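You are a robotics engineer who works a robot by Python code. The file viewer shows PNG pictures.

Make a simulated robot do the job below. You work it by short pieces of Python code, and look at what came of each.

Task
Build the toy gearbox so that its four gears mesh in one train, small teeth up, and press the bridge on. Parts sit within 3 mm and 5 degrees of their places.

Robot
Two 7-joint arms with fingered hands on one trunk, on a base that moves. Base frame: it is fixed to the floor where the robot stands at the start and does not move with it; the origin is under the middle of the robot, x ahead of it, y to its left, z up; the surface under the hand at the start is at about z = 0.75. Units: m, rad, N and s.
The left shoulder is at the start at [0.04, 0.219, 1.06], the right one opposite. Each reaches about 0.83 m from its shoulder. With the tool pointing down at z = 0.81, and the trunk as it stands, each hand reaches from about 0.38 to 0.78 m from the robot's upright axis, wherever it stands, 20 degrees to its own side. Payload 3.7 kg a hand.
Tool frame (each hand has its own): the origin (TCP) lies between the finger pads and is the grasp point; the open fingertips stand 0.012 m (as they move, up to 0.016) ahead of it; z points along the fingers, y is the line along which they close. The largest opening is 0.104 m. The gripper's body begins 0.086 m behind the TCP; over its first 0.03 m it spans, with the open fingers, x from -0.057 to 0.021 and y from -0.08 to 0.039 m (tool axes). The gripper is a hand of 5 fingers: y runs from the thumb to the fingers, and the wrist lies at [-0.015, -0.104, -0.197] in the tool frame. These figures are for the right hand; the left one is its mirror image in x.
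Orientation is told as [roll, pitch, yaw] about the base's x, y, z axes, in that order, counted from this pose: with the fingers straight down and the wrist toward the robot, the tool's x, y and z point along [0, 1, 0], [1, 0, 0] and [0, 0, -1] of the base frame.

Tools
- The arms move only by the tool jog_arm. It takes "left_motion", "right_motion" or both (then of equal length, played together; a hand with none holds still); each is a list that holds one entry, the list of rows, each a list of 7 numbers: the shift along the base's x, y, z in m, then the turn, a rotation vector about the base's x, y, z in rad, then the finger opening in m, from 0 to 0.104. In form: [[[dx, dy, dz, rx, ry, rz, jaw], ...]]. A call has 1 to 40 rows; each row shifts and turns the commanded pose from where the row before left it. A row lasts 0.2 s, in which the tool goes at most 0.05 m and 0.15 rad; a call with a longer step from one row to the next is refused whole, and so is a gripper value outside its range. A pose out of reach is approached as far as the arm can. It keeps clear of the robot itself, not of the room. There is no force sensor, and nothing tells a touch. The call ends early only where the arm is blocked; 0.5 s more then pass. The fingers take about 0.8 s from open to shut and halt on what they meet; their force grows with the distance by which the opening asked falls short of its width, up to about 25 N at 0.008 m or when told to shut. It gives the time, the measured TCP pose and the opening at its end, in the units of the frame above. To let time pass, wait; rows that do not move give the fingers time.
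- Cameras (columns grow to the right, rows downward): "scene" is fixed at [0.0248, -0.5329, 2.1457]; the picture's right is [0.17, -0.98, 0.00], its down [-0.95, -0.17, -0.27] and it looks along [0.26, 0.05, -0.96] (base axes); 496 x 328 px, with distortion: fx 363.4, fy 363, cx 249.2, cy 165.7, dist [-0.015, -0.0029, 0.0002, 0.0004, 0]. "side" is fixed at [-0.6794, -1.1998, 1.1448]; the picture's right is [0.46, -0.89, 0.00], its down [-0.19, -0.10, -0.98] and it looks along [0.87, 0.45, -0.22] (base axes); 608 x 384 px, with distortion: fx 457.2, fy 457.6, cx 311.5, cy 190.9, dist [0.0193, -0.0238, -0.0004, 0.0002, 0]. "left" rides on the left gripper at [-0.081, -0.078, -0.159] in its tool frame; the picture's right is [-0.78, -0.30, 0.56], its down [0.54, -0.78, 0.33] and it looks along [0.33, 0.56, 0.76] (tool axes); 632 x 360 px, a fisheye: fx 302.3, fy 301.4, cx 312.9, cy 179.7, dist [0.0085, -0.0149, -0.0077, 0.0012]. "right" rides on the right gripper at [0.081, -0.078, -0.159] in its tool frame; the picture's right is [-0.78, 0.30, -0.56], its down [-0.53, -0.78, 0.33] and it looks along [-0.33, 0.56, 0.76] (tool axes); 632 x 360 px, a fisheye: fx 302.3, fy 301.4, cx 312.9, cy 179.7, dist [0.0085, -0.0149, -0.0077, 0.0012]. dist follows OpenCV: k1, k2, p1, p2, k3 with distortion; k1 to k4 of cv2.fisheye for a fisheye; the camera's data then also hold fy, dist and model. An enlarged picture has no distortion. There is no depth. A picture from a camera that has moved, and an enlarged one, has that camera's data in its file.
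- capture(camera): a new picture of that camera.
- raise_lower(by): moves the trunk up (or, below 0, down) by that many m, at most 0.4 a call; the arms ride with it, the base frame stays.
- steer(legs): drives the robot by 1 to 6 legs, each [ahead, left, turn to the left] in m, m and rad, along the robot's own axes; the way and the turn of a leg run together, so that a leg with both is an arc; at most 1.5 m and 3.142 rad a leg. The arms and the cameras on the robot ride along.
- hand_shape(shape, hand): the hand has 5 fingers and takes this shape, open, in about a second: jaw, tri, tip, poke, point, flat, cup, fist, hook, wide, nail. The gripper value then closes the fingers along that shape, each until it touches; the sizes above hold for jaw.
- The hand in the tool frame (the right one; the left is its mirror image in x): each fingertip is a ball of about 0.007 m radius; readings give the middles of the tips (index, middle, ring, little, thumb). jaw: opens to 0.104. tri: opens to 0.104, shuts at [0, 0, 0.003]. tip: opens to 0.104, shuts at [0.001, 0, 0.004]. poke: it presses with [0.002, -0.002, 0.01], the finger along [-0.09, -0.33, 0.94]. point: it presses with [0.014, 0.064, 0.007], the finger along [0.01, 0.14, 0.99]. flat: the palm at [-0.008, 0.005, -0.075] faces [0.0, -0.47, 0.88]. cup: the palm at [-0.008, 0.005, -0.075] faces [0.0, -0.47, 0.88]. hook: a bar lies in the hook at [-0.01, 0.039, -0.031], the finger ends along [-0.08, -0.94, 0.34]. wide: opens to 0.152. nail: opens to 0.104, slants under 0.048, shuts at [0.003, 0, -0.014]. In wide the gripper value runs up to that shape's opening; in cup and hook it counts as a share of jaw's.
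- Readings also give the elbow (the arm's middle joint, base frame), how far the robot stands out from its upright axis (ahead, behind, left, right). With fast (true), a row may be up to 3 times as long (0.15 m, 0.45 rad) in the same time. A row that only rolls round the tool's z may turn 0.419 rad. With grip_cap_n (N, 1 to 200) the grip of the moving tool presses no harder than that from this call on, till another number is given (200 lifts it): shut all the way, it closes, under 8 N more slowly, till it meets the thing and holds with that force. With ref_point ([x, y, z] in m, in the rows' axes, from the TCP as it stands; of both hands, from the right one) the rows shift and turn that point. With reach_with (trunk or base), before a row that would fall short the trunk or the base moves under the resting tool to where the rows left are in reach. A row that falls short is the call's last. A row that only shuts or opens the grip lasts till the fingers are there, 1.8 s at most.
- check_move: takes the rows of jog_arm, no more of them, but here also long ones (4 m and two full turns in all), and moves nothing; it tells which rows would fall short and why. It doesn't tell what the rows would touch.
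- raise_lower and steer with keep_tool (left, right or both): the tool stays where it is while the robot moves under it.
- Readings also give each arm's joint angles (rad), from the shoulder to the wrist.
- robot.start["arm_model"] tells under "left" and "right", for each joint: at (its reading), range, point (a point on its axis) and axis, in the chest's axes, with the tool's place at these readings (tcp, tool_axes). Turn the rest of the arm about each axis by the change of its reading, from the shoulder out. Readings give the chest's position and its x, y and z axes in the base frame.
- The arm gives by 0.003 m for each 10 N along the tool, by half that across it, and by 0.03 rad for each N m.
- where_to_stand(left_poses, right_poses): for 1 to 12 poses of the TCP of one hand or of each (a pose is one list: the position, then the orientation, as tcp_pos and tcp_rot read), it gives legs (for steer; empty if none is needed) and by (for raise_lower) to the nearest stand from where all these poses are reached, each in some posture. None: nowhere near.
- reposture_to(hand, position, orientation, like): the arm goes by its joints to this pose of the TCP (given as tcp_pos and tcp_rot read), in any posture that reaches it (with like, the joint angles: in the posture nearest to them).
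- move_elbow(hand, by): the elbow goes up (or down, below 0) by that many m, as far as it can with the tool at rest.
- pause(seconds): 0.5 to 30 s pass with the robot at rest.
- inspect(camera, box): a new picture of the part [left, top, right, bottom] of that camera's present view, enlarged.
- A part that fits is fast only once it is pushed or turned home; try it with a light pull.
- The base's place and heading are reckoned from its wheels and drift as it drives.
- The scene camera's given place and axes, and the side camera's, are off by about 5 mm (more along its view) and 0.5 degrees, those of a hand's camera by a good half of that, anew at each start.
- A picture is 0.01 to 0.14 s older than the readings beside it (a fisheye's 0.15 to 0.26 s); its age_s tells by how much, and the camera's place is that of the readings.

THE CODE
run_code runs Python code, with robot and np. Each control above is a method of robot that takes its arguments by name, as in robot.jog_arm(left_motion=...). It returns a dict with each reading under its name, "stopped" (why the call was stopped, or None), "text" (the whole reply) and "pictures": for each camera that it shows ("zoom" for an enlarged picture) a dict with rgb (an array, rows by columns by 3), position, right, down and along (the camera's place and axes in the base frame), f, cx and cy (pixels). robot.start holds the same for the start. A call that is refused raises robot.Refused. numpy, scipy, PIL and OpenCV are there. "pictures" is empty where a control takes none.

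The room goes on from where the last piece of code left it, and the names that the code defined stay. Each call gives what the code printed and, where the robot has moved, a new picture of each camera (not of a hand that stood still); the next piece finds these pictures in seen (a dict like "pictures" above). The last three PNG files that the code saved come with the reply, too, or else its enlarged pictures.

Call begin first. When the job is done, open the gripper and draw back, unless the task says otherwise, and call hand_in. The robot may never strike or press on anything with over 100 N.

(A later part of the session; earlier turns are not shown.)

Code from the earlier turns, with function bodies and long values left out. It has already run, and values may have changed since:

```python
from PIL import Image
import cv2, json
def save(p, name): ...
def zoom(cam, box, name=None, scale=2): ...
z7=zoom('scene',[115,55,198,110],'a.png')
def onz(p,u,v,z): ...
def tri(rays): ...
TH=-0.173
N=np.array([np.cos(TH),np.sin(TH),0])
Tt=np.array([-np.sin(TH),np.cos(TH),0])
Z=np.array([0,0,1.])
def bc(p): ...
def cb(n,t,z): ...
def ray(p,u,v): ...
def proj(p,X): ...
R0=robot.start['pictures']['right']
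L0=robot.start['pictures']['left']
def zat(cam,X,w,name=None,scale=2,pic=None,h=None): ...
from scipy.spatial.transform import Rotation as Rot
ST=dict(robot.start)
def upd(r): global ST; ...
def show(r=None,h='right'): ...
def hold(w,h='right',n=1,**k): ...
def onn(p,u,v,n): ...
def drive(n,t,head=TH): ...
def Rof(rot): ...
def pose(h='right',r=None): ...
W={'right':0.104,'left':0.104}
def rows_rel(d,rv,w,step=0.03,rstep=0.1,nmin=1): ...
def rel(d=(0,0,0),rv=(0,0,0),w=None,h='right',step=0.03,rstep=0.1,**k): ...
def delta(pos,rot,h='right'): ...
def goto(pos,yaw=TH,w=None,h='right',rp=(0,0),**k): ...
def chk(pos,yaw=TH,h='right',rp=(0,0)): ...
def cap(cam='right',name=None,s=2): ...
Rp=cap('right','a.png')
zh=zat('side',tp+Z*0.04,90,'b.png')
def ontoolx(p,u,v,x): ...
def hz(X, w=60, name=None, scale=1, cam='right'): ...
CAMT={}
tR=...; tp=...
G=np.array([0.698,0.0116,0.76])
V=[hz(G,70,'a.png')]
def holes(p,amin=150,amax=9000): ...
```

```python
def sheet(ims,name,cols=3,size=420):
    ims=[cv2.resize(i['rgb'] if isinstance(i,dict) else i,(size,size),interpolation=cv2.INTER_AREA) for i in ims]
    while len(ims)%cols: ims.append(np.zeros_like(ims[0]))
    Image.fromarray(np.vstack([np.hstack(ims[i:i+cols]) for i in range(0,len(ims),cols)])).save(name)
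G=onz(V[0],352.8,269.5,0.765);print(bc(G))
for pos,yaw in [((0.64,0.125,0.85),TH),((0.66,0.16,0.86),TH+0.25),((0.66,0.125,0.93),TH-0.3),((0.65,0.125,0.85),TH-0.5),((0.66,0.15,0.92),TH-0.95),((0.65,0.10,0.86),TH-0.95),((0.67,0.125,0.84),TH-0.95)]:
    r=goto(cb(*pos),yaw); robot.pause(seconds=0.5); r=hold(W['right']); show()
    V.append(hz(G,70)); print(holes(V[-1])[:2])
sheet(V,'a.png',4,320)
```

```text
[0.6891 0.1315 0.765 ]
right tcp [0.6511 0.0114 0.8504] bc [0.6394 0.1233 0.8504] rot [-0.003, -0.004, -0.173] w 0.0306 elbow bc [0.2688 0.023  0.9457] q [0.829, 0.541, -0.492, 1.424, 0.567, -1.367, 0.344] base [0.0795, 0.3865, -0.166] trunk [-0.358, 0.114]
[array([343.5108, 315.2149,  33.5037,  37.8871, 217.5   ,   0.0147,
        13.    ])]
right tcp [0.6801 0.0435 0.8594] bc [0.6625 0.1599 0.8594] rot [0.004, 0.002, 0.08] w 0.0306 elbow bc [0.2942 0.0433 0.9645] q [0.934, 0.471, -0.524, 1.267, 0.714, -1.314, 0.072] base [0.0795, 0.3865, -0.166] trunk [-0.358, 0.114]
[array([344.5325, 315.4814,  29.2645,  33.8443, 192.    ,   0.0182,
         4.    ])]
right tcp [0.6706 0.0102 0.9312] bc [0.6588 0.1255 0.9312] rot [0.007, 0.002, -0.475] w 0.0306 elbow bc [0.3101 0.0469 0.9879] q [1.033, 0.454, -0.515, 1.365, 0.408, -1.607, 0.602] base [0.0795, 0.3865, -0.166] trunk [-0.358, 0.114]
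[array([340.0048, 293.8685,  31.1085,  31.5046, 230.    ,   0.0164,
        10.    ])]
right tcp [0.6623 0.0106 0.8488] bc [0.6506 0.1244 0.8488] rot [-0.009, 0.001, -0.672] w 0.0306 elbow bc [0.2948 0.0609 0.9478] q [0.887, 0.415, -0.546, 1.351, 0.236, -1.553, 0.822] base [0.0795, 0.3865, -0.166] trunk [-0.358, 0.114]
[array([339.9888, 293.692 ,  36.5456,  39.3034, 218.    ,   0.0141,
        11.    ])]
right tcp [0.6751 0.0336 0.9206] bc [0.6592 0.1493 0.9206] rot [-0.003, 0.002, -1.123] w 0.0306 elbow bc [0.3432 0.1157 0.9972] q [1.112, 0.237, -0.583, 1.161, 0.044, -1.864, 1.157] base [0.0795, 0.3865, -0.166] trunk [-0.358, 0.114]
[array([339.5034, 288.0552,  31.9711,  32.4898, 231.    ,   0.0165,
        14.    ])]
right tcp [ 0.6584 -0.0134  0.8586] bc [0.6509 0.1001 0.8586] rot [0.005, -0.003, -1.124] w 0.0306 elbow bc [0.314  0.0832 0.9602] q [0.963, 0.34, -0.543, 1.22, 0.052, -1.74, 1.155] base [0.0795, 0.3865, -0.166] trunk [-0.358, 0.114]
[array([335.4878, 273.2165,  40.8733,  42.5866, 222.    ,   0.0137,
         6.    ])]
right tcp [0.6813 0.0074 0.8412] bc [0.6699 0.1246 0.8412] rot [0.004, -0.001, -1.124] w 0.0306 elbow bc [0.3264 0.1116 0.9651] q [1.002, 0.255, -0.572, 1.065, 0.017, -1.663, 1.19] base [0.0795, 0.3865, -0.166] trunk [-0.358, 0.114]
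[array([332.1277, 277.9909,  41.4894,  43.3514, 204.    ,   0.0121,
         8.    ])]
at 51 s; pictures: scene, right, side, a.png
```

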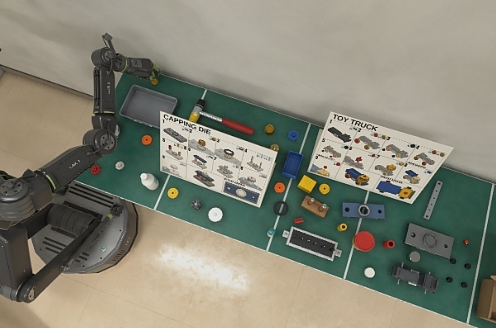

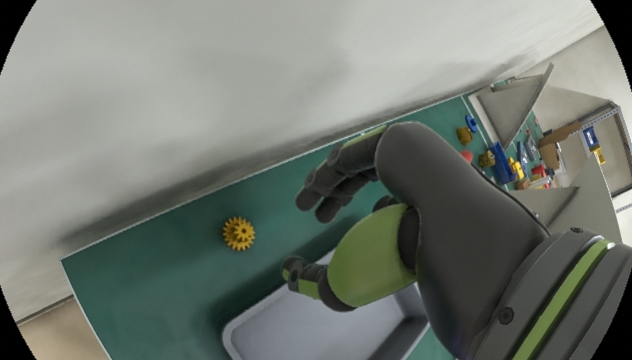

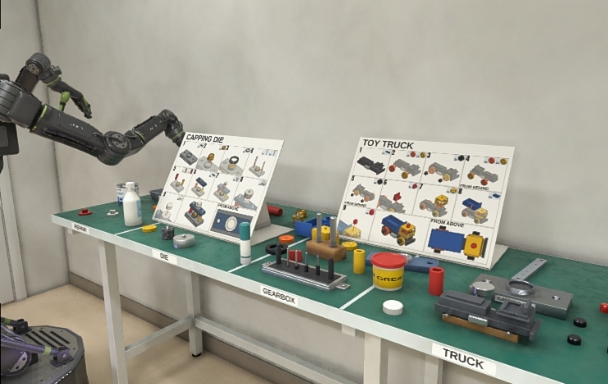

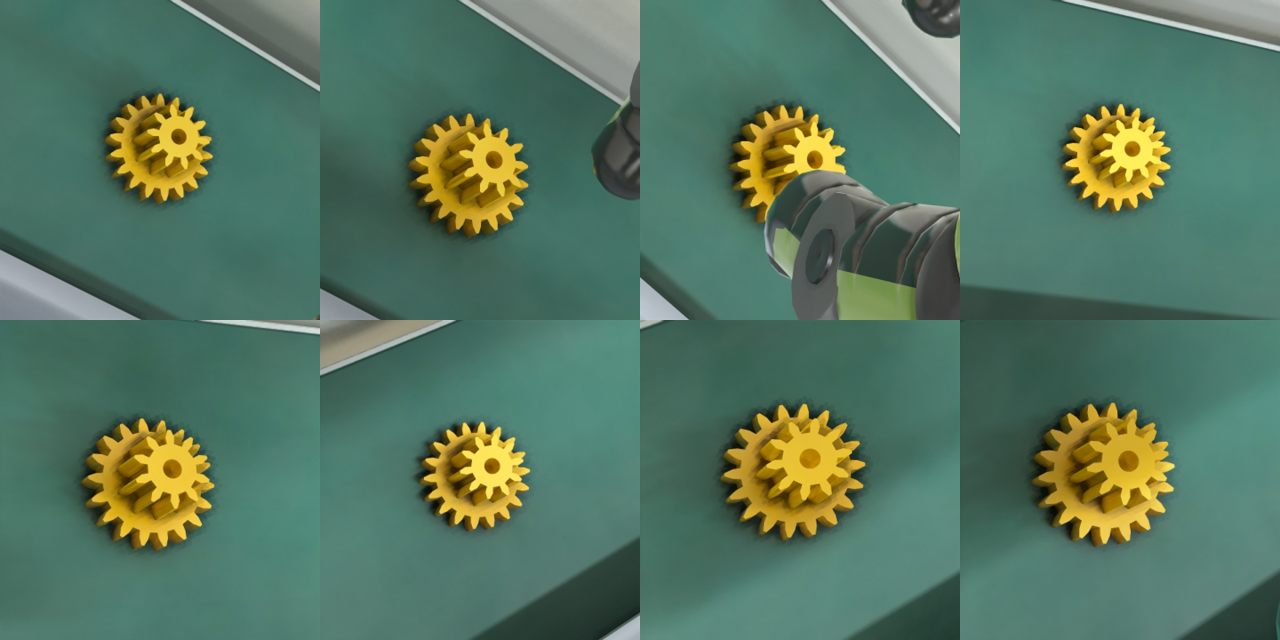

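```python
from scipy.optimize import least_squares
OBS=[(0,p,holes(p)[0][:2]) for p in V]
print(tri([ray(p,*uv) for _,p,uv in OBS]))
for p in V: print(p['tR'].T@(p['position']-p['tp']),p['tR'].T@p['along'],p['tR'].T@p['right'])
CAL=np.zeros(6)
def corr(p,c=None):
    c=CAL if c is None else c
    M=np.c_[p['right'],p['down'],p['along']]
    M2=M@Rot.from_rotvec(c[3:]).as_matrix()
    q=dict(p);q.update(position=p['position']+M@c[:3],right=M2[:,0],down=M2[:,1],along=M2[:,2]);return q
def calib(OBS,X0):
    def f(x):
        res=[]
        for k,p,uv in OBS:
            o,d=ray(corr(p,x[:6]),*uv); res+=list(np.cross(x[6+3*k:9+3*k]-o,d)/0.0005)
        return np.r_[res,x[:3]/0.003,x[3:6]/0.005]
    s=least_squares(f,np.r_[np.zeros(6),np.ravel(X0)],x_scale=0.001)
    cov=np.linalg.inv(s.jac.T@s.jac)
    print('x',s.x,'\nsd',np.sqrt(np.diag(cov)),'\nres mm',np.linalg.norm(s.fun[:-6].reshape(-1,3),axis=1)*0.5)
    return s.x
x=calib(OBS,[G])
```

```text
(array([0.703 , 0.0087, 0.7631]), [0.0015970072154360142, 0.0008434513890982751, 0.00014611056474085062, 0.0011434678619971614, 0.0010770410039166963, 0.0008347345393967596, 0.0014316286500044033, 0.0007445951804455306])
[ 0.0809 -0.0792 -0.1588] [-0.3356  0.5548  0.7612] [-0.7752  0.2965 -0.5579]
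[ 0.0815 -0.0789 -0.16  ] [-0.3353  0.5547  0.7614] [-0.7759  0.2957 -0.5572]
[ 0.0834 -0.0787 -0.1605] [-0.3329  0.5553  0.7622] [-0.7771  0.2963 -0.5553]
[ 0.0813 -0.0787 -0.1583] [-0.3342  0.5555  0.7615] [-0.7755  0.2971 -0.557 ]
[ 0.0797 -0.079  -0.1592] [-0.3333  0.555   0.7622] [-0.7769  0.2964 -0.5555]
[ 0.0812 -0.0792 -0.1597] [-0.3331  0.5572  0.7607] [-0.7762  0.2959 -0.5566]
[ 0.0811 -0.0786 -0.1606] [-0.3319  0.5556  0.7623] [-0.7753  0.2997 -0.5559]
[ 0.0811 -0.0788 -0.1597] [-0.3337  0.5557  0.7615] [-0.7752  0.2978 -0.5571]
x [ 0.002  -0.      0.0008 -0.0002  0.0038 -0.0017  0.7014  0.0083  0.7701] 
sd [0.002  0.0014 0.0024 0.0037 0.0036 0.0042 0.0006 0.0005 0.0037] 
res mm [0.9813 0.9938 0.9274 0.1962 1.0441 0.5023 1.0545 0.0926]
at 51 s; pictures: none, as the robot has not moved
```

```python
# nominal camera in the tool frame (mean of readings)
allv=V
c=CAMT['right']
c['pos']=np.array([0.081,-0.0785,-0.1592])
Mm=Rot.from_matrix(np.array([p['tR'].T@np.c_[p['right'],p['down'],p['along']] for p in V])).mean().as_matrix()
c['right'],c['down'],c['along']=Mm.T
print(c)
def toolcam(p,cal=None):
    c=CAMT[p.get('cam','right')];q=dict(p);q.update(position=c['pos'],right=c['right'],down=c['down'],along=c['along']);return corr(q,cal)
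def draw_balls(p,tips,name,scale=2,rad=0.007):
    q=toolcam(p); im=cv2.resize(p['rgb'],None,fx=scale,fy=scale,interpolation=cv2.INTER_CUBIC)
    im=(255*(im/255.)**0.7).astype(np.uint8)
    for t in tips:
        t=np.array(t);d=t-q['position'];d/=np.linalg.norm(d);a=np.cross(d,[0,0,1]);a/=np.linalg.norm(a);b=np.cross(d,a)
        pts=np.array([(proj(q,t+rad*(a*np.cos(s)+b*np.sin(s)))+0.5)*scale-0.5 for s in np.linspace(0,6.283,40)])
        cv2.polylines(im,[np.round(pts).astype(np.int32)],True,(255,0,0),1,cv2.LINE_AA)
    Image.fromarray(im).save(name)
tips=[]
for w in (0.034,0.030,0.034,0.030):
    r=hold(w,n=2); print(r['right_fingertips'],r['right_grip_width'])
    if w==0.03: tips.append(r['right_fingertips'])
tips=np.mean(tips,0)
tp,tR=pose();pz=hz(tp+tR@np.array([0,0,0.003]),120)
draw_balls(pz,tips[[0,1,4]],'a.png')
```

```text
{'pos': array([ 0.081 , -0.0785, -0.1592]), 'right': array([-0.7759,  0.2969, -0.5566]), 'down': array([-0.5353, -0.7767,  0.3319]), 'along': array([-0.3337,  0.5555,  0.7616])}
[[0.0093, 0.0235, 0.004], [-0.0076, 0.0242, 0.0037], [-0.025, -0.0068, -0.0543], [-0.0365, -0.0074, -0.0619], [0.0004, -0.0251, 0.0031]] 0.0338
[[0.0092, 0.022, 0.0043], [-0.0081, 0.0216, 0.0044], [-0.025, -0.0074, -0.056], [-0.0358, -0.0077, -0.0616], [-0.0001, -0.0236, 0.0028]] 0.0283
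[[0.0089, 0.0245, 0.0037], [-0.008, 0.0229, 0.0039], [-0.025, -0.0074, -0.056], [-0.0358, -0.0077, -0.0616], [-0.0005, -0.0248, 0.0028]] 0.0322
[[0.0093, 0.0212, 0.0042], [-0.0073, 0.022, 0.0037], [-0.025, -0.0074, -0.056], [-0.0358, -0.0077, -0.0616], [-0.0001, -0.0219, 0.0029]] 0.0296
at 55 s; pictures: scene, side, a.png
```

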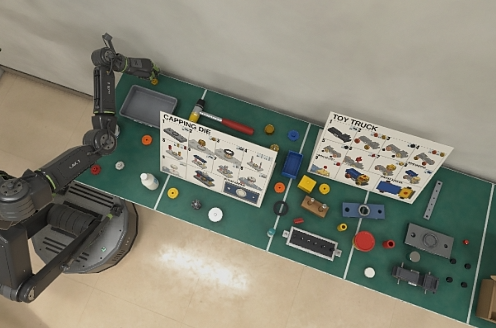

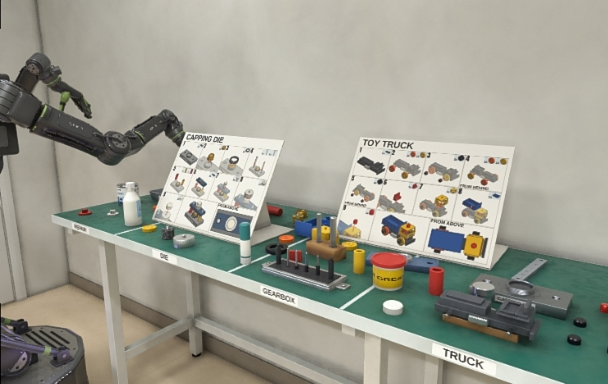

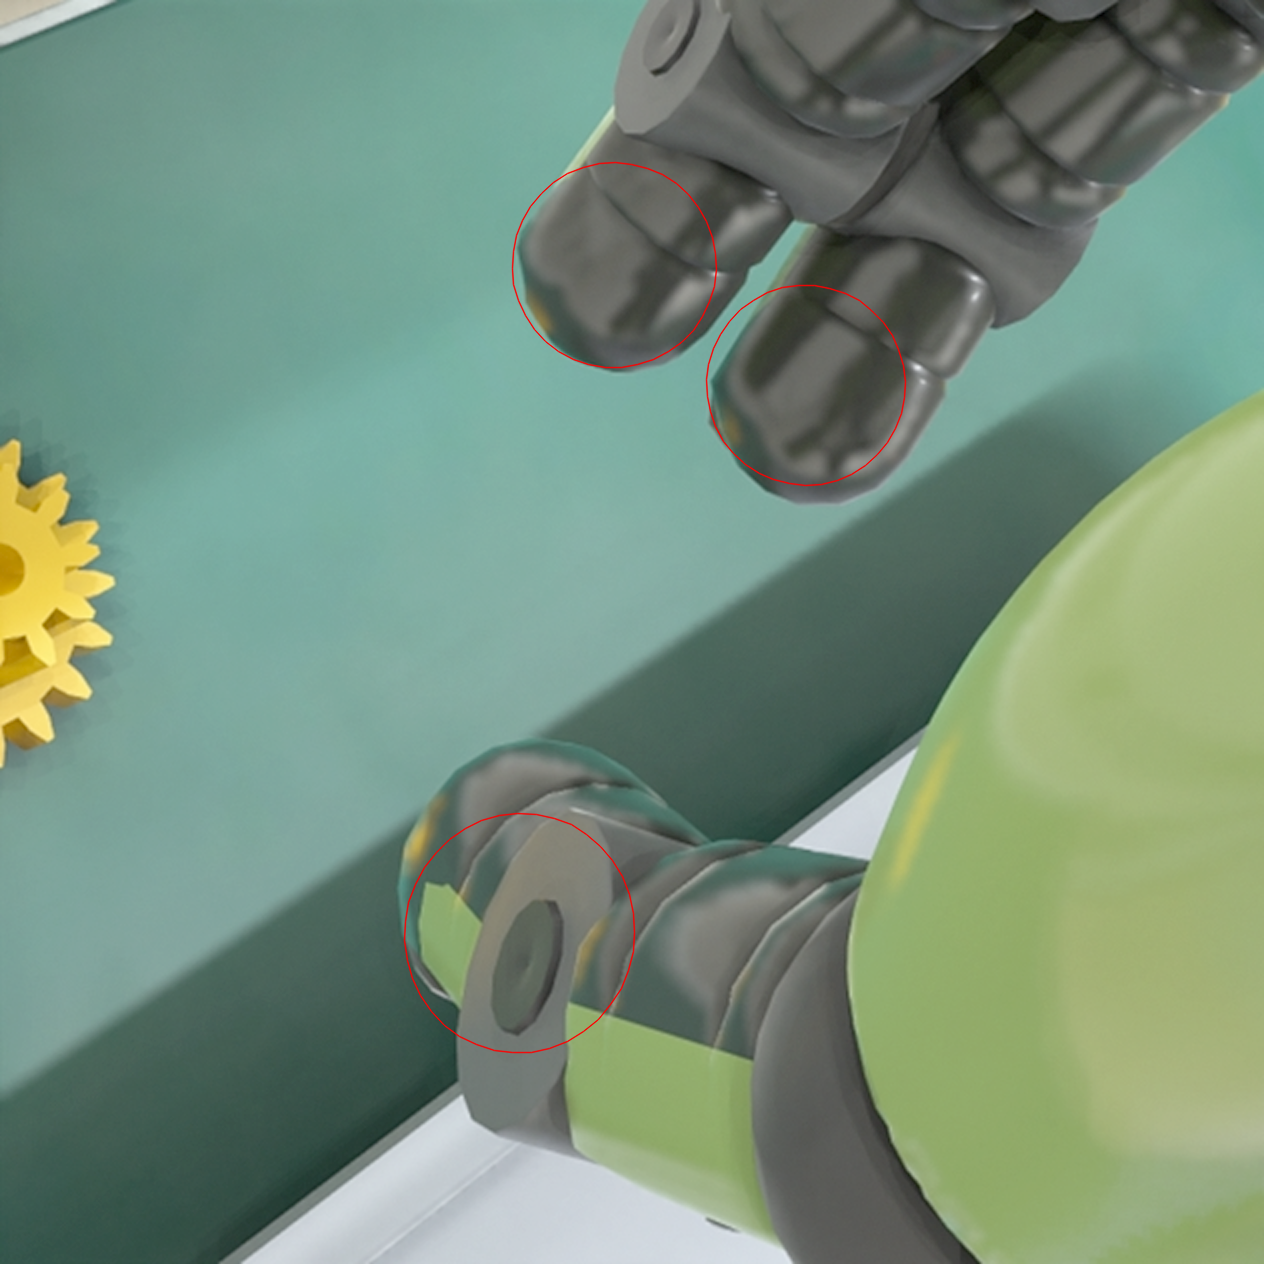

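```python
def projN(p,X):
    d=X-p['position'];return np.stack([p['cx']+p['f']*(d@p['right'])/(d@p['along']),p['cy']+p['f']*(d@p['down'])/(d@p['along'])],-1)
def samp(p,X):
    uv=projN(p,X).astype(np.float32); return cv2.remap(p['rgb'],uv[...,0],uv[...,1],cv2.INTER_LINEAR)
def ortho(p,C,half=0.03,npx=600,grid=0.005,circles=()):
    s=np.linspace(half,-half,npx); X=C+s[:,None,None]*N+s[None,:,None]*Tt
    im=samp(p,X).copy(); k=(npx-1)/(2*half); c=(npx-1)/2
    for r in circles: cv2.circle(im,(int(c*16),int(c*16)),int(r*k*16),(255,0,255),1,cv2.LINE_AA,4)
    cv2.line(im,(int(c)-6,int(c)),(int(c)+6,int(c)),(255,0,255));cv2.line(im,(int(c),int(c)-6),(int(c),int(c)+6),(255,0,255))
    return im
def phase(p,C,nt,r0,r1,sector=None):
    # angle (bench frame, from +n toward +t) of a tooth's middle
    a=np.linspace(0,2*np.pi,720,endpoint=False);rr=np.linspace(r0,r1,8)
    X=C+rr[:,None,None]*(np.cos(a)[None,:,None]*N+np.sin(a)[None,:,None]*Tt)
    I=samp(p,X).astype(float); ref=np.median(samp(p,C+0.004*(np.cos(a)[None,:,None]*N+np.sin(a)[None,:,None]*Tt)).reshape(-1,3),0)
    g=np.exp(-(np.linalg.norm(I-ref,axis=2)/14)**2).mean(0)
    m=np.ones_like(a) if sector is None else (np.cos(a-sector[0])>np.cos(sector[1]))
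    g=(g-g[m>0].mean())*m
    z=(g*np.exp(1j*nt*a)).sum()/m.sum(); return np.angle(z)/nt,abs(z)
ims=[]
for p in (V[0],V[3],V[5],V[7]):
    C=onz(p,*holes(p)[0][:2],0.765); print(bc(C),np.degrees(phase(p,C,10,0.007,0.008)[0]),phase(p,C,10,0.007,0.008)[1])
    ims.append(ortho(p,C,0.02,600,circles=(0.002,0.009)))
    if len(ims)>2: ims.append(ortho(p,C-0.01*Z,0.02,600,circles=(0.015,)))
sheet(ims,'a.png',3,440)
```

```text
[0.6891 0.1315 0.765 ] 2.9745524724814176 0.20239712384470301
[0.69   0.1312 0.765 ] 2.899859258595756 0.25031243139127834
[0.6912 0.1295 0.765 ] 3.0140219493637423 0.2539952642414626
[0.691  0.1296 0.765 ] 3.1976931671273636 0.13106522159058065
at 55 s; pictures: a.png
```

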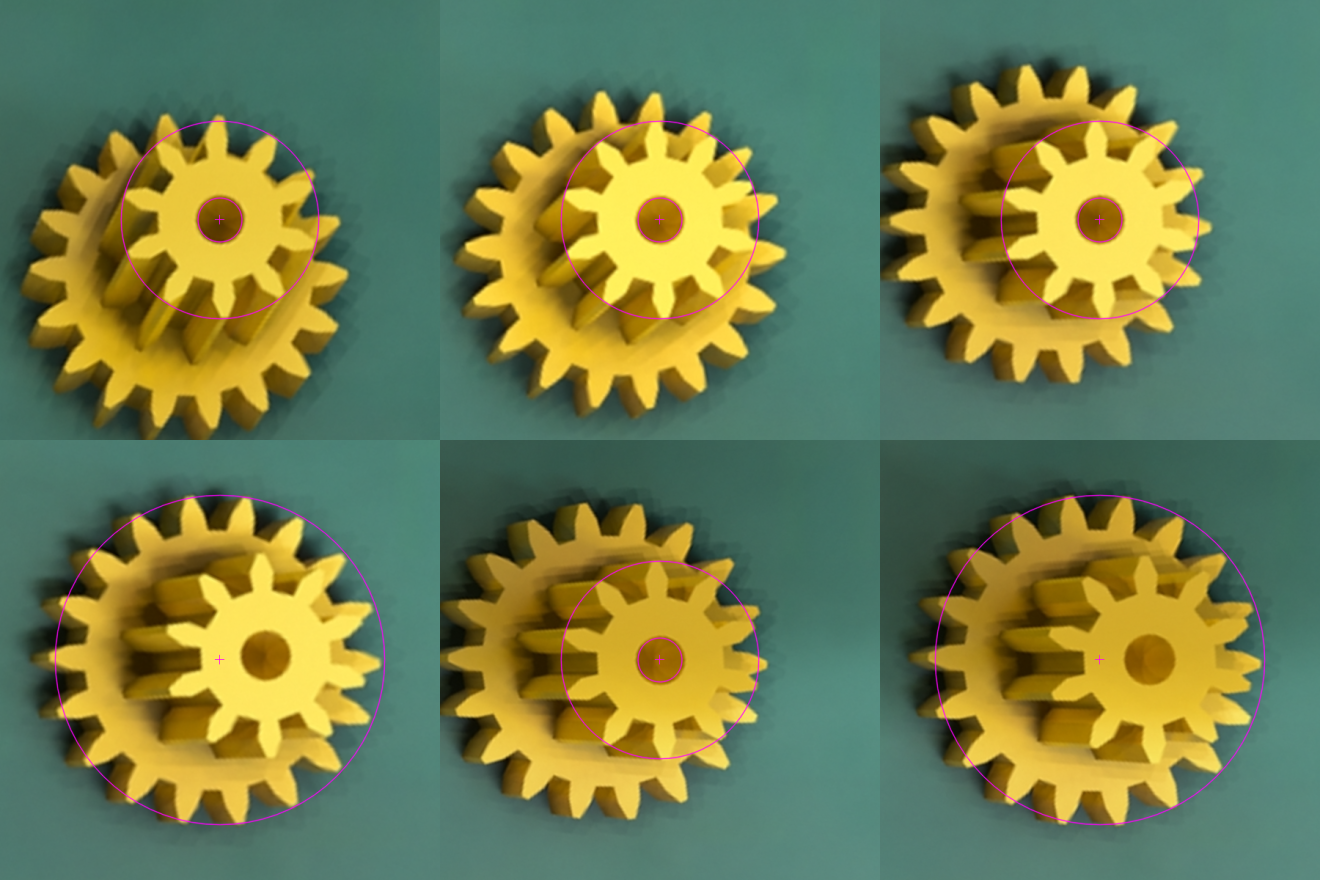

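```python
G=cb(0.6905,0.1300,0.7655); YAW=TH+np.radians(-51)
def tcp_for(G,yaw,z): 
    p=G-Rof([0,0,yaw])@np.array([0.0005,0.001,0]);p[2]=z;return p
chk(tcp_for(G,YAW,0.766),YAW)
r=goto(tcp_for(G,YAW,0.83),YAW,w=0.032,step=0.01)
r=goto(tcp_for(G,YAW,0.79),YAW,step=0.01);r=hold(0.032);show()
p=hz(G,100,'a.png',1.5);hs=holes(p);print(hs)
C=onz(p,*hs[0][:2],0.7655);tp,tR=pose();print(bc(C),'in tool',tR.T@(C-tp))
```

```text
every row is in reach
right fingertips at the last pose, as now bent (base frame): [[0.719, -0.004, 0.762], [0.705, -0.013, 0.763], [0.676, 0.005, 0.822], [0.666, 0.0, 0.828], [0.69, 0.03, 0.763]]
right tcp [0.7013 0.0101 0.7894] bc [0.6891 0.1307 0.7894] rot [-0.001, -0.007, -1.064] w 0.0309 elbow bc [0.3275 0.1261 0.9617] q [0.995, 0.201, -0.593, 0.864, -0.003, -1.454, 1.185] base [0.0795, 0.3865, -0.166] trunk [-0.358, 0.114]
[array([332.7724, 293.9774,  33.1908,  38.1477, 192.    ,   0.0192,
         4.    ])]
[0.6905 0.1285 0.7655] in tool [-0.0003  0.0024  0.0239]
at 58 s; pictures: scene, right, side, a.png
```

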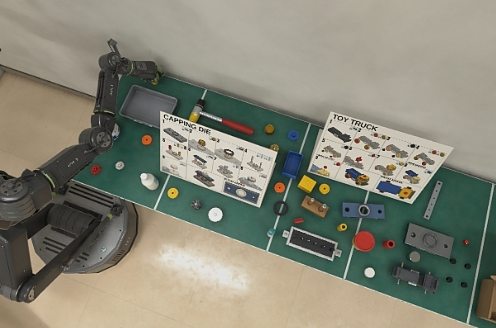

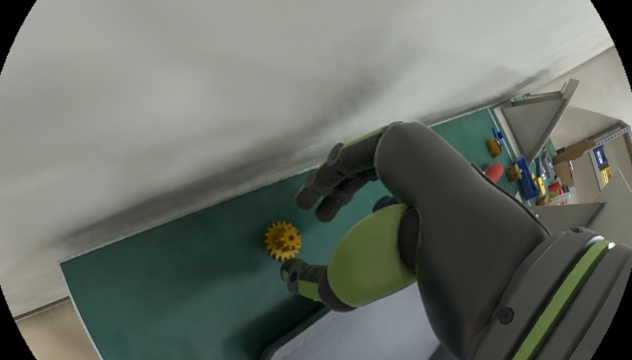

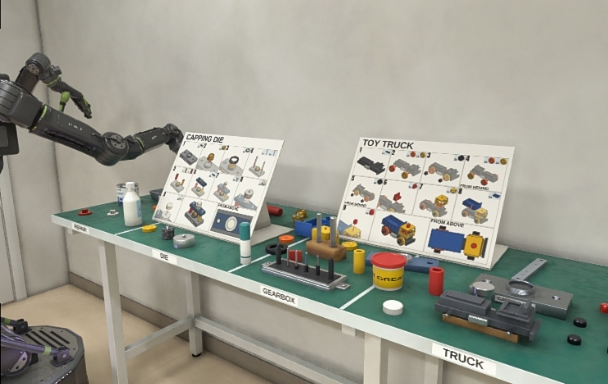

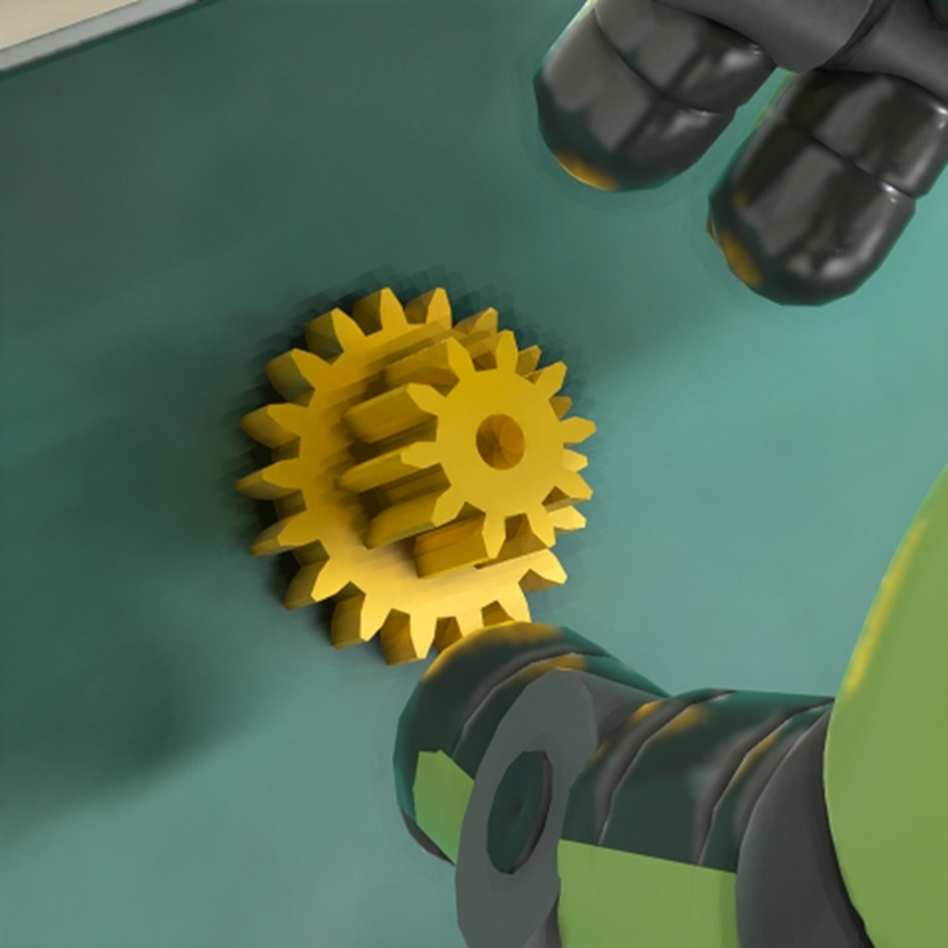

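```python
p=hz(G-0.004*Z,56);hs=holes(p);print(hs)
C=onz(p,*hs[0][:2],0.7655)
a=ortho(p,C,0.0105,630,circles=(0.00225,0.005625,0.0075,0.009))
b=ortho(p,C-0.011*Z,0.0175,630,circles=(0.011625,0.0135,0.015))
Image.fromarray(np.hstack([a,b])).save('a.png');PY=p
```

```text
[array([347.4113, 293.0911,  43.4041,  50.4918, 180.    ,   0.0171,
         4.    ]), array([525.5164, 597.9884, 130.9902, 199.8669,  60.    ,   0.0321,
         1.    ])]
at 58 s; pictures: a.png
```

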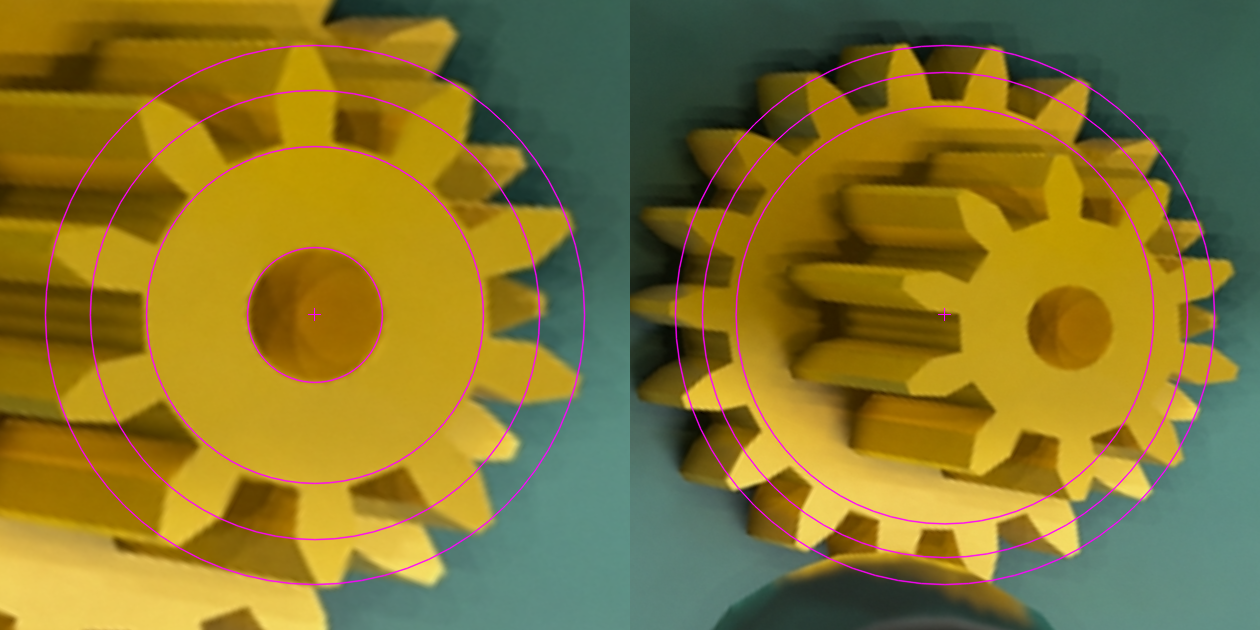

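```python
from scipy.ndimage import map_coordinates
def outline(nt,pin):
    rp=0.75*nt
    prof=[(5.8,0.78),(7.3,0.98),(8.2,0.72),(9.0,0.33)] if pin else [(rp-1.7,1.17),(rp-0.6,1.1),(rp+0.5,0.8),(rp+1.5,0.38)]
    P=[];Nn=[]
    for k in range(nt):
        a=2*np.pi*k/nt;R2=np.array([[np.cos(a),-np.sin(a)],[np.sin(a),np.cos(a)]])
        for s in (1,-1):
            for (r0,w0),(r1,w1) in zip(prof[:-1],prof[1:]):
                t=np.array([r1-r0,s*(w1-w0)]);n=np.array([-t[1],t[0]])*s;n/=np.linalg.norm(n)
                for f in (0.35,0.7):
                    P.append(R2@np.array([r0+f*(r1-r0),s*(w0+f*(w1-w0))]));Nn.append(R2@n)
        b=a+np.pi/nt;u=np.array([np.cos(b),np.sin(b)]);P+=[u*prof[0][0]]*2;Nn+=[u]*2
        u=np.array([np.cos(a),np.sin(a)]);P+=[u*prof[-1][0]];Nn+=[u]
    return np.array(P)/1000,np.array(Nn)
HP=0.011
def gear_pts(x,nt,Fr):
    # x: centre of the pinion's top (3), tilt about the frame's axes 0,1, pinion phase, wheel phase
    Rg=Fr@Rot.from_rotvec([x[3],x[4],0]).as_matrix();out=[];nn=[];tag=[]
    a=np.linspace(0,2*np.pi,30,endpoint=False);u=np.c_[np.cos(a),np.sin(a)]
    for k,((P,Nn),ph,z) in enumerate(((OUT[10],x[5],0),(OUT[nt],x[6],-HP),((u*0.00222,u),0,0))):
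        R2=np.array([[np.cos(ph),-np.sin(ph)],[np.sin(ph),np.cos(ph)]])
        out.append(x[:3]+np.c_[P@R2.T,np.full(len(P),z)]@Rg.T);nn.append(np.c_[Nn@R2.T,np.zeros(len(P))]@Rg.T);tag+=[k]*len(P)
    return np.vstack(out),np.vstack(nn),np.array(tag),Rg
OUT={10:outline(10,True),**{n:outline(n,False) for n in (18,22,26,30)}}
FB=np.c_[N,Tt,Z]
def fitgear(p,nt,C,Fr=FB,ph=None,name=None,tiltsd=0.1,zsd=0.02,verbose=True):
    I=cv2.GaussianBlur(p['rgb'].astype(np.float32),(0,0),1.0);H,Wd=I.shape[:2]
    def look(uv): return np.stack([map_coordinates(I[...,c],[uv[...,1],uv[...,0]],order=1,mode='nearest') for c in range(3)],-1)
    def vis(x):
        X,Nn,tag,Rg=gear_pts(x,nt,Fr);uv=projN(p,X);n2=projN(p,X+Nn*1e-4)-uv
        T_=np.cross(Nn,Rg[:,2]);t2=projN(p,X+T_*1e-4)-uv;t2/=np.linalg.norm(t2,axis=1)[:,None];m=np.c_[-t2[:,1],t2[:,0]];m*=np.sign((m*n2).sum(1))[:,None]
        Xl=(X-x[:3])@Rg;ol=(p['position']-x[:3])@Rg;ok=np.ones(len(X),bool)
        for f in np.linspace(0,1,6):
            q=Xl+(ol-Xl)*((f*HP)/(ol[2]-Xl[:,2]))[:,None];ok&=~((tag==1)&(np.hypot(q[:,0],q[:,1])<0.0094))
        ok&=(uv[:,0]>3)&(uv[:,0]<Wd-4)&(uv[:,1]>3)&(uv[:,1]<H-4)
        return uv,m,ok,tag
    def score(x,k):
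        uv,m,ok,tag=vis(x);s=ok&(tag==k);return np.minimum(np.linalg.norm(look(uv[s]+2*m[s])-look(uv[s]-2*m[s]),axis=1),40).mean()
    x=np.r_[C,0,0,0,0];x0=x.copy()
    for i,n_,k in ((5,10,0),(6,nt,1)):
        c=np.linspace(-np.pi/n_,np.pi/n_,30,endpoint=False);sc=[]
        for a in c: x[i]=a;sc.append(score(x,k))
        x[i]=c[np.argmax(sc)]
    for rng in (8,6,4,3,2.5,2.5):
        uv,m,ok,tag=vis(x);s=np.arange(-rng,rng+.01,0.25)
        q=uv[:,None,:]+s[None,:,None]*m[:,None,:]
        g=np.linalg.norm(look(q+m[:,None,:])-look(q-m[:,None,:]),axis=2)
        j=np.argmax(g*np.exp(-0.5*(s/rng)**2),1) if rng>3 else np.argmax(g,1)
        gm=g[np.arange(len(j)),j];ok&=(j>0)&(j<len(s)-1)&(gm>5)
        tg=uv+s[j][:,None]*m;w=np.minimum(gm/20,1)
        def f(y):
            return np.r_[(((projN(p,gear_pts(y,nt,Fr)[0])-tg)*m).sum(1)*w)[ok],y[3:5]/tiltsd,((y[:3]-x0[:3])@Fr[:,2])/zsd]
        so=least_squares(f,x,loss='cauchy',f_scale=max(0.7,rng/4),x_scale=[.001]*3+[.05]*4);x=so.x
    res=so.fun[:-3]
    if verbose: print('fit n',ok.sum(),'inl %.2f'%np.mean(abs(res)<1),'tilt deg',np.degrees(x[3:5]),'phases',np.degrees(x[5:7]))
    if name is not None:
        uv,m,ok,tag=vis(x);im=cv2.resize(p['rgb'],None,fx=1.5,fy=1.5,interpolation=cv2.INTER_CUBIC)
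        for u_ in uv[ok]: cv2.circle(im,tuple(np.round(((u_+.5)*1.5-.5)*16).astype(int)),20,(255,0,255),-1,cv2.LINE_AA,4)
        Image.fromarray(im).save(name)
    return x
for q in V+[PY]:
    x=fitgear(q,18,onz(q,*holes(q)[0][:2],0.766),name='a.png');print(bc(x[:3]))
```

```text
fit n 381 inl 0.96 tilt deg [0.0632 0.1837] phases [  2.7847 -11.1878]
[0.6895 0.1313 0.7642]
fit n 379 inl 0.97 tilt deg [0.1289 0.2734] phases [2.7667 8.7566]
[0.6889 0.1302 0.7678]
fit n 283 inl 0.93 tilt deg [0.4652 0.5235] phases [  2.836 -11.358]
[0.689  0.1312 0.7676]
fit n 410 inl 0.99 tilt deg [0.296  0.2495] phases [  2.834  -11.1523]
[0.6897 0.1315 0.766 ]
fit n 389 inl 0.97 tilt deg [0.2397 0.2807] phases [2.706 8.701]
[0.6895 0.1303 0.7672]
fit n 406 inl 0.99 tilt deg [0.2139 0.0845] phases [  2.8213 -11.2157]
[0.6912 0.1304 0.7671]
fit n 415 inl 0.94 tilt deg [0.1942 0.1099] phases [2.8979 8.8654]
[0.6918 0.1318 0.7673]
fit n 398 inl 0.95 tilt deg [0.2433 0.0068] phases [2.7556 8.803 ]
[0.691  0.1311 0.7683]
fit n 364 inl 0.92 tilt deg [0.333  0.0534] phases [2.6857 8.6951]
[0.6907 0.1301 0.7682]
at 58 s; pictures: a.png
```

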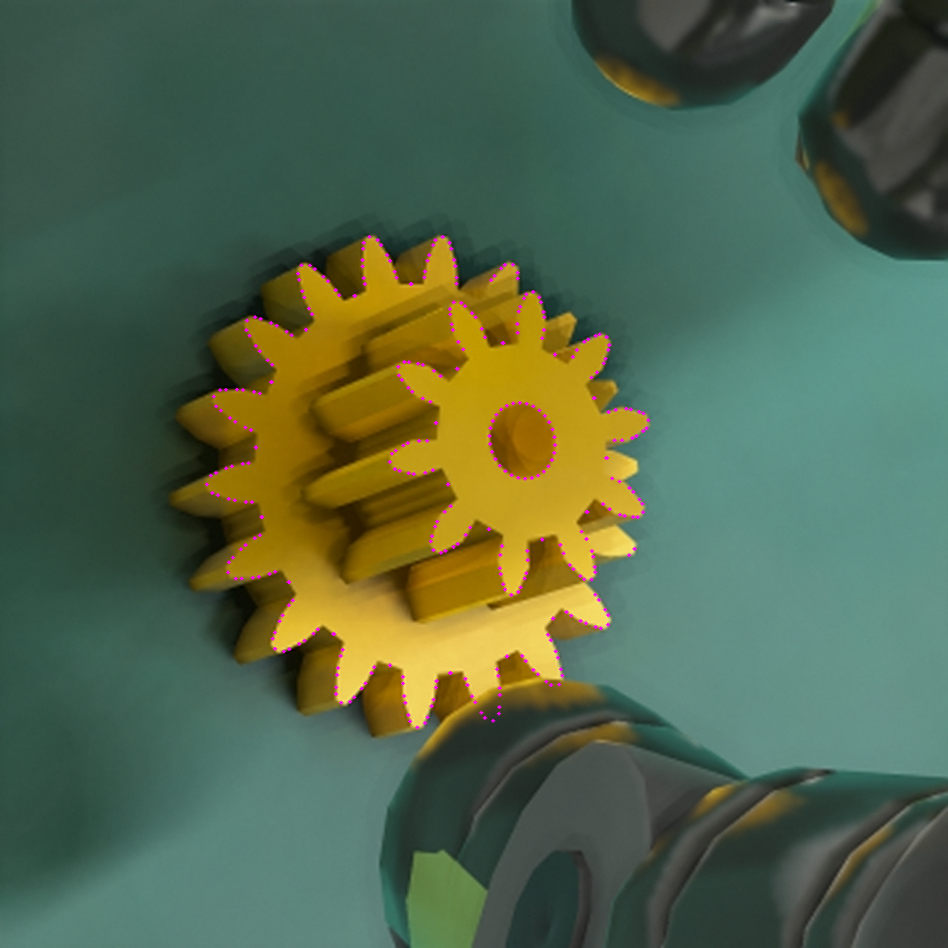

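```python
FT=np.c_[[0,1.,0],[1.,0,0],[0,0,-1.]]   # 'ahead, left, up' in tool axes
def gear_tool(nt,guess=(0.0005,0.001,-0.001),name='a.png',w=None,**k):
    tp,tR=pose();guess=np.array(guess,float)
    p=hz(tp+tR@(guess+[0,0,0.006]),w or {18:70,22:76,26:84,30:92}[nt]);q=toolcam(p)
    u0=projN(q,guess);hs=[h for h in holes(p) if h[3]<70]
    hs=sorted(hs,key=lambda h:np.hypot(*(h[:2]-u0)))
    if hs and np.hypot(*(hs[0][:2]-u0))<80: guess=onz(q,*hs[0][:2],guess[2])
    else: print('no bore found')
    x=fitgear(q,nt,guess,FT,name=name,**k);print('gear in tool mm',x[:3]*1000);return x,p
x,p=gear_tool(18,(0,0.002,0.022))
tp,tR=pose();d=tR@(x[:3]-[0.0005,0.001,-0.001]);print(d)
r=rel([d[0],d[1],0]);r=rel([0,0,d[2]],step=0.004);r=hold(W['right']);show()
x,p=gear_tool(18);print(ST['right_fingertips'])
```

```text
fit n 364 inl 0.91 tilt deg [0.277  0.7171] phases [-18.1886  -0.1985]
gear in tool mm [ 1.6546  0.4894 20.3385]
[ 0.0008  0.0009 -0.0213]
right tcp [0.7016 0.0106 0.7665] bc [0.6893 0.1312 0.7665] rot [-0.002, -0.007, -1.065] w 0.0309 elbow bc [0.3238 0.1331 0.9598] q [0.983, 0.185, -0.599, 0.805, -0.017, -1.395, 1.206] base [0.0795, 0.3865, -0.166] trunk [-0.358, 0.114]
fit n 367 inl 0.90 tilt deg [0.2663 0.6876] phases [-18.1439  -0.1258]
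gear in tool mm [ 0.7018  0.6837 -1.4106]
[[0.0091, 0.0235, 0.0041], [-0.0083, 0.0229, 0.0045], [-0.025, -0.0074, -0.056], [-0.0358, -0.0077, -0.0616], [0.0002, -0.0235, 0.0029]]
at 60 s; pictures: scene, right, side, a.png
```

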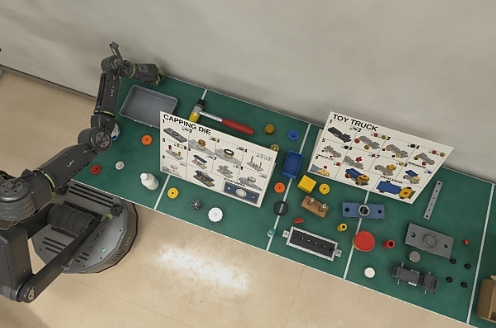

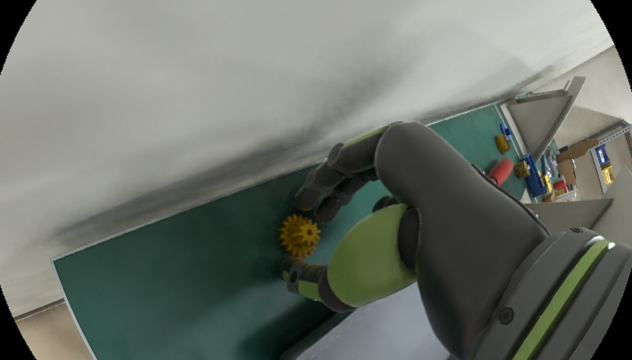

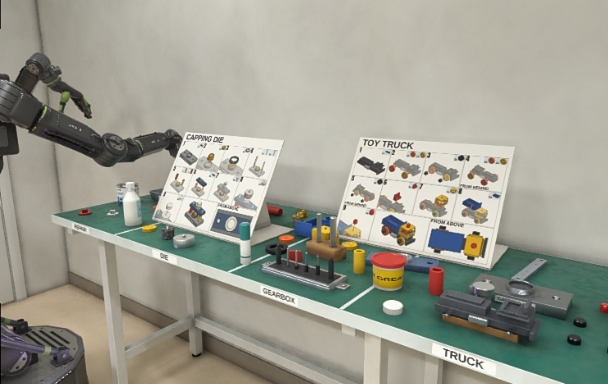

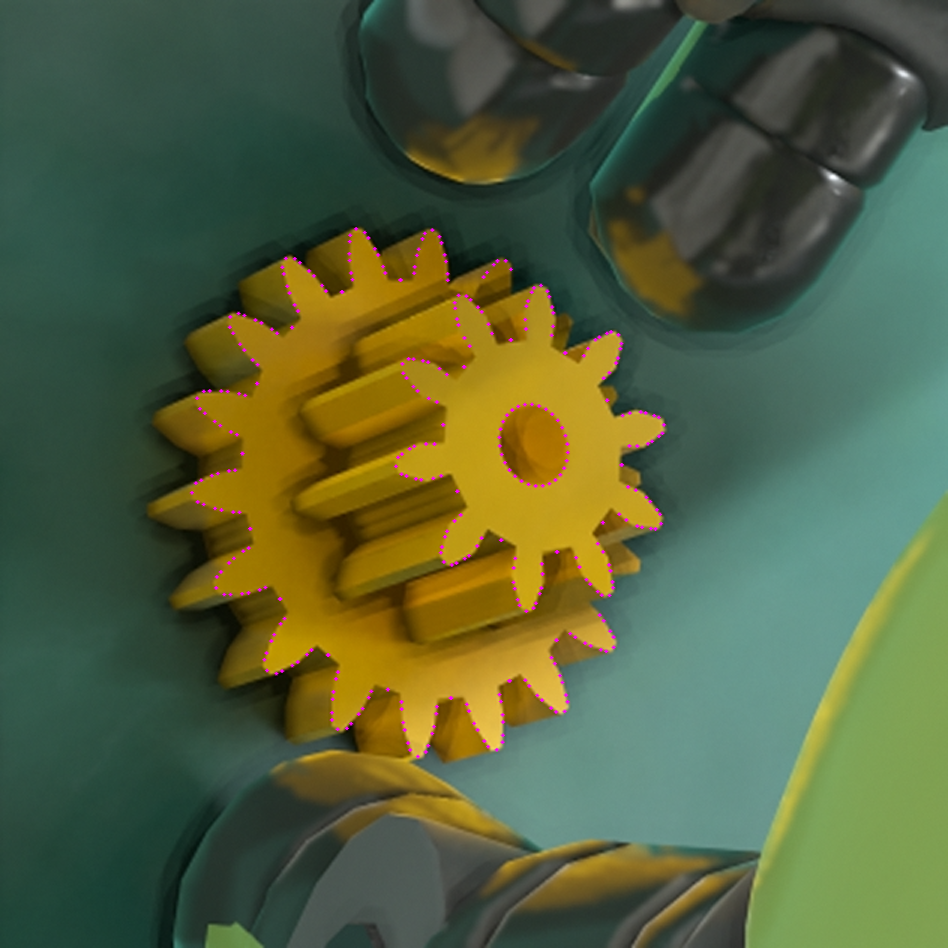

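```python
r=rel([0,0,0.0007])
r=rel(w=0.023,grip_cap_n=5);r=hold(0.023)
x,p=gear_tool(18,name='a.png');print(ST['right_fingertips'],ST['right_grip_width'])
r=rel(w=0.0,grip_cap_n=5);r=hold(0.0,n=2);show()
x,p=gear_tool(18,name='b.png');print(ST['right_fingertips'],ST['right_grip_width'])
```

```text
fit n 320 inl 0.87 tilt deg [0.2587 0.8178] phases [17.1419 -0.8106]
gear in tool mm [ 0.5073  1.393  -0.4103]
[[0.0088, 0.0179, 0.0043], [-0.0083, 0.0192, 0.0042], [-0.0256, -0.0076, -0.0557], [-0.0364, -0.0075, -0.0617], [0.0001, -0.0187, 0.0031]] 0.0227
right tcp [0.7024 0.0106 0.7678] bc [0.6901 0.1314 0.7678] rot [-0.002, -0.007, -1.065] w 0.009 elbow bc [0.3238 0.1331 0.9598] q [0.984, 0.183, -0.599, 0.805, -0.017, -1.396, 1.204] base [0.0795, 0.3865, -0.166] trunk [-0.358, 0.114]
no bore found
fit n 107 inl 0.77 tilt deg [0.1055 0.8766] phases [-16.2588  -2.928 ]
gear in tool mm [-2.4773  4.0015  4.9775]
[[0.009, 0.0117, 0.0045], [-0.0093, 0.0112, 0.0041], [-0.0245, -0.0072, -0.0621], [-0.0359, -0.0072, -0.068], [-0.0002, -0.0128, 0.0019]] 0.009
at 64 s; pictures: scene, right, side, a.png, b.png
```

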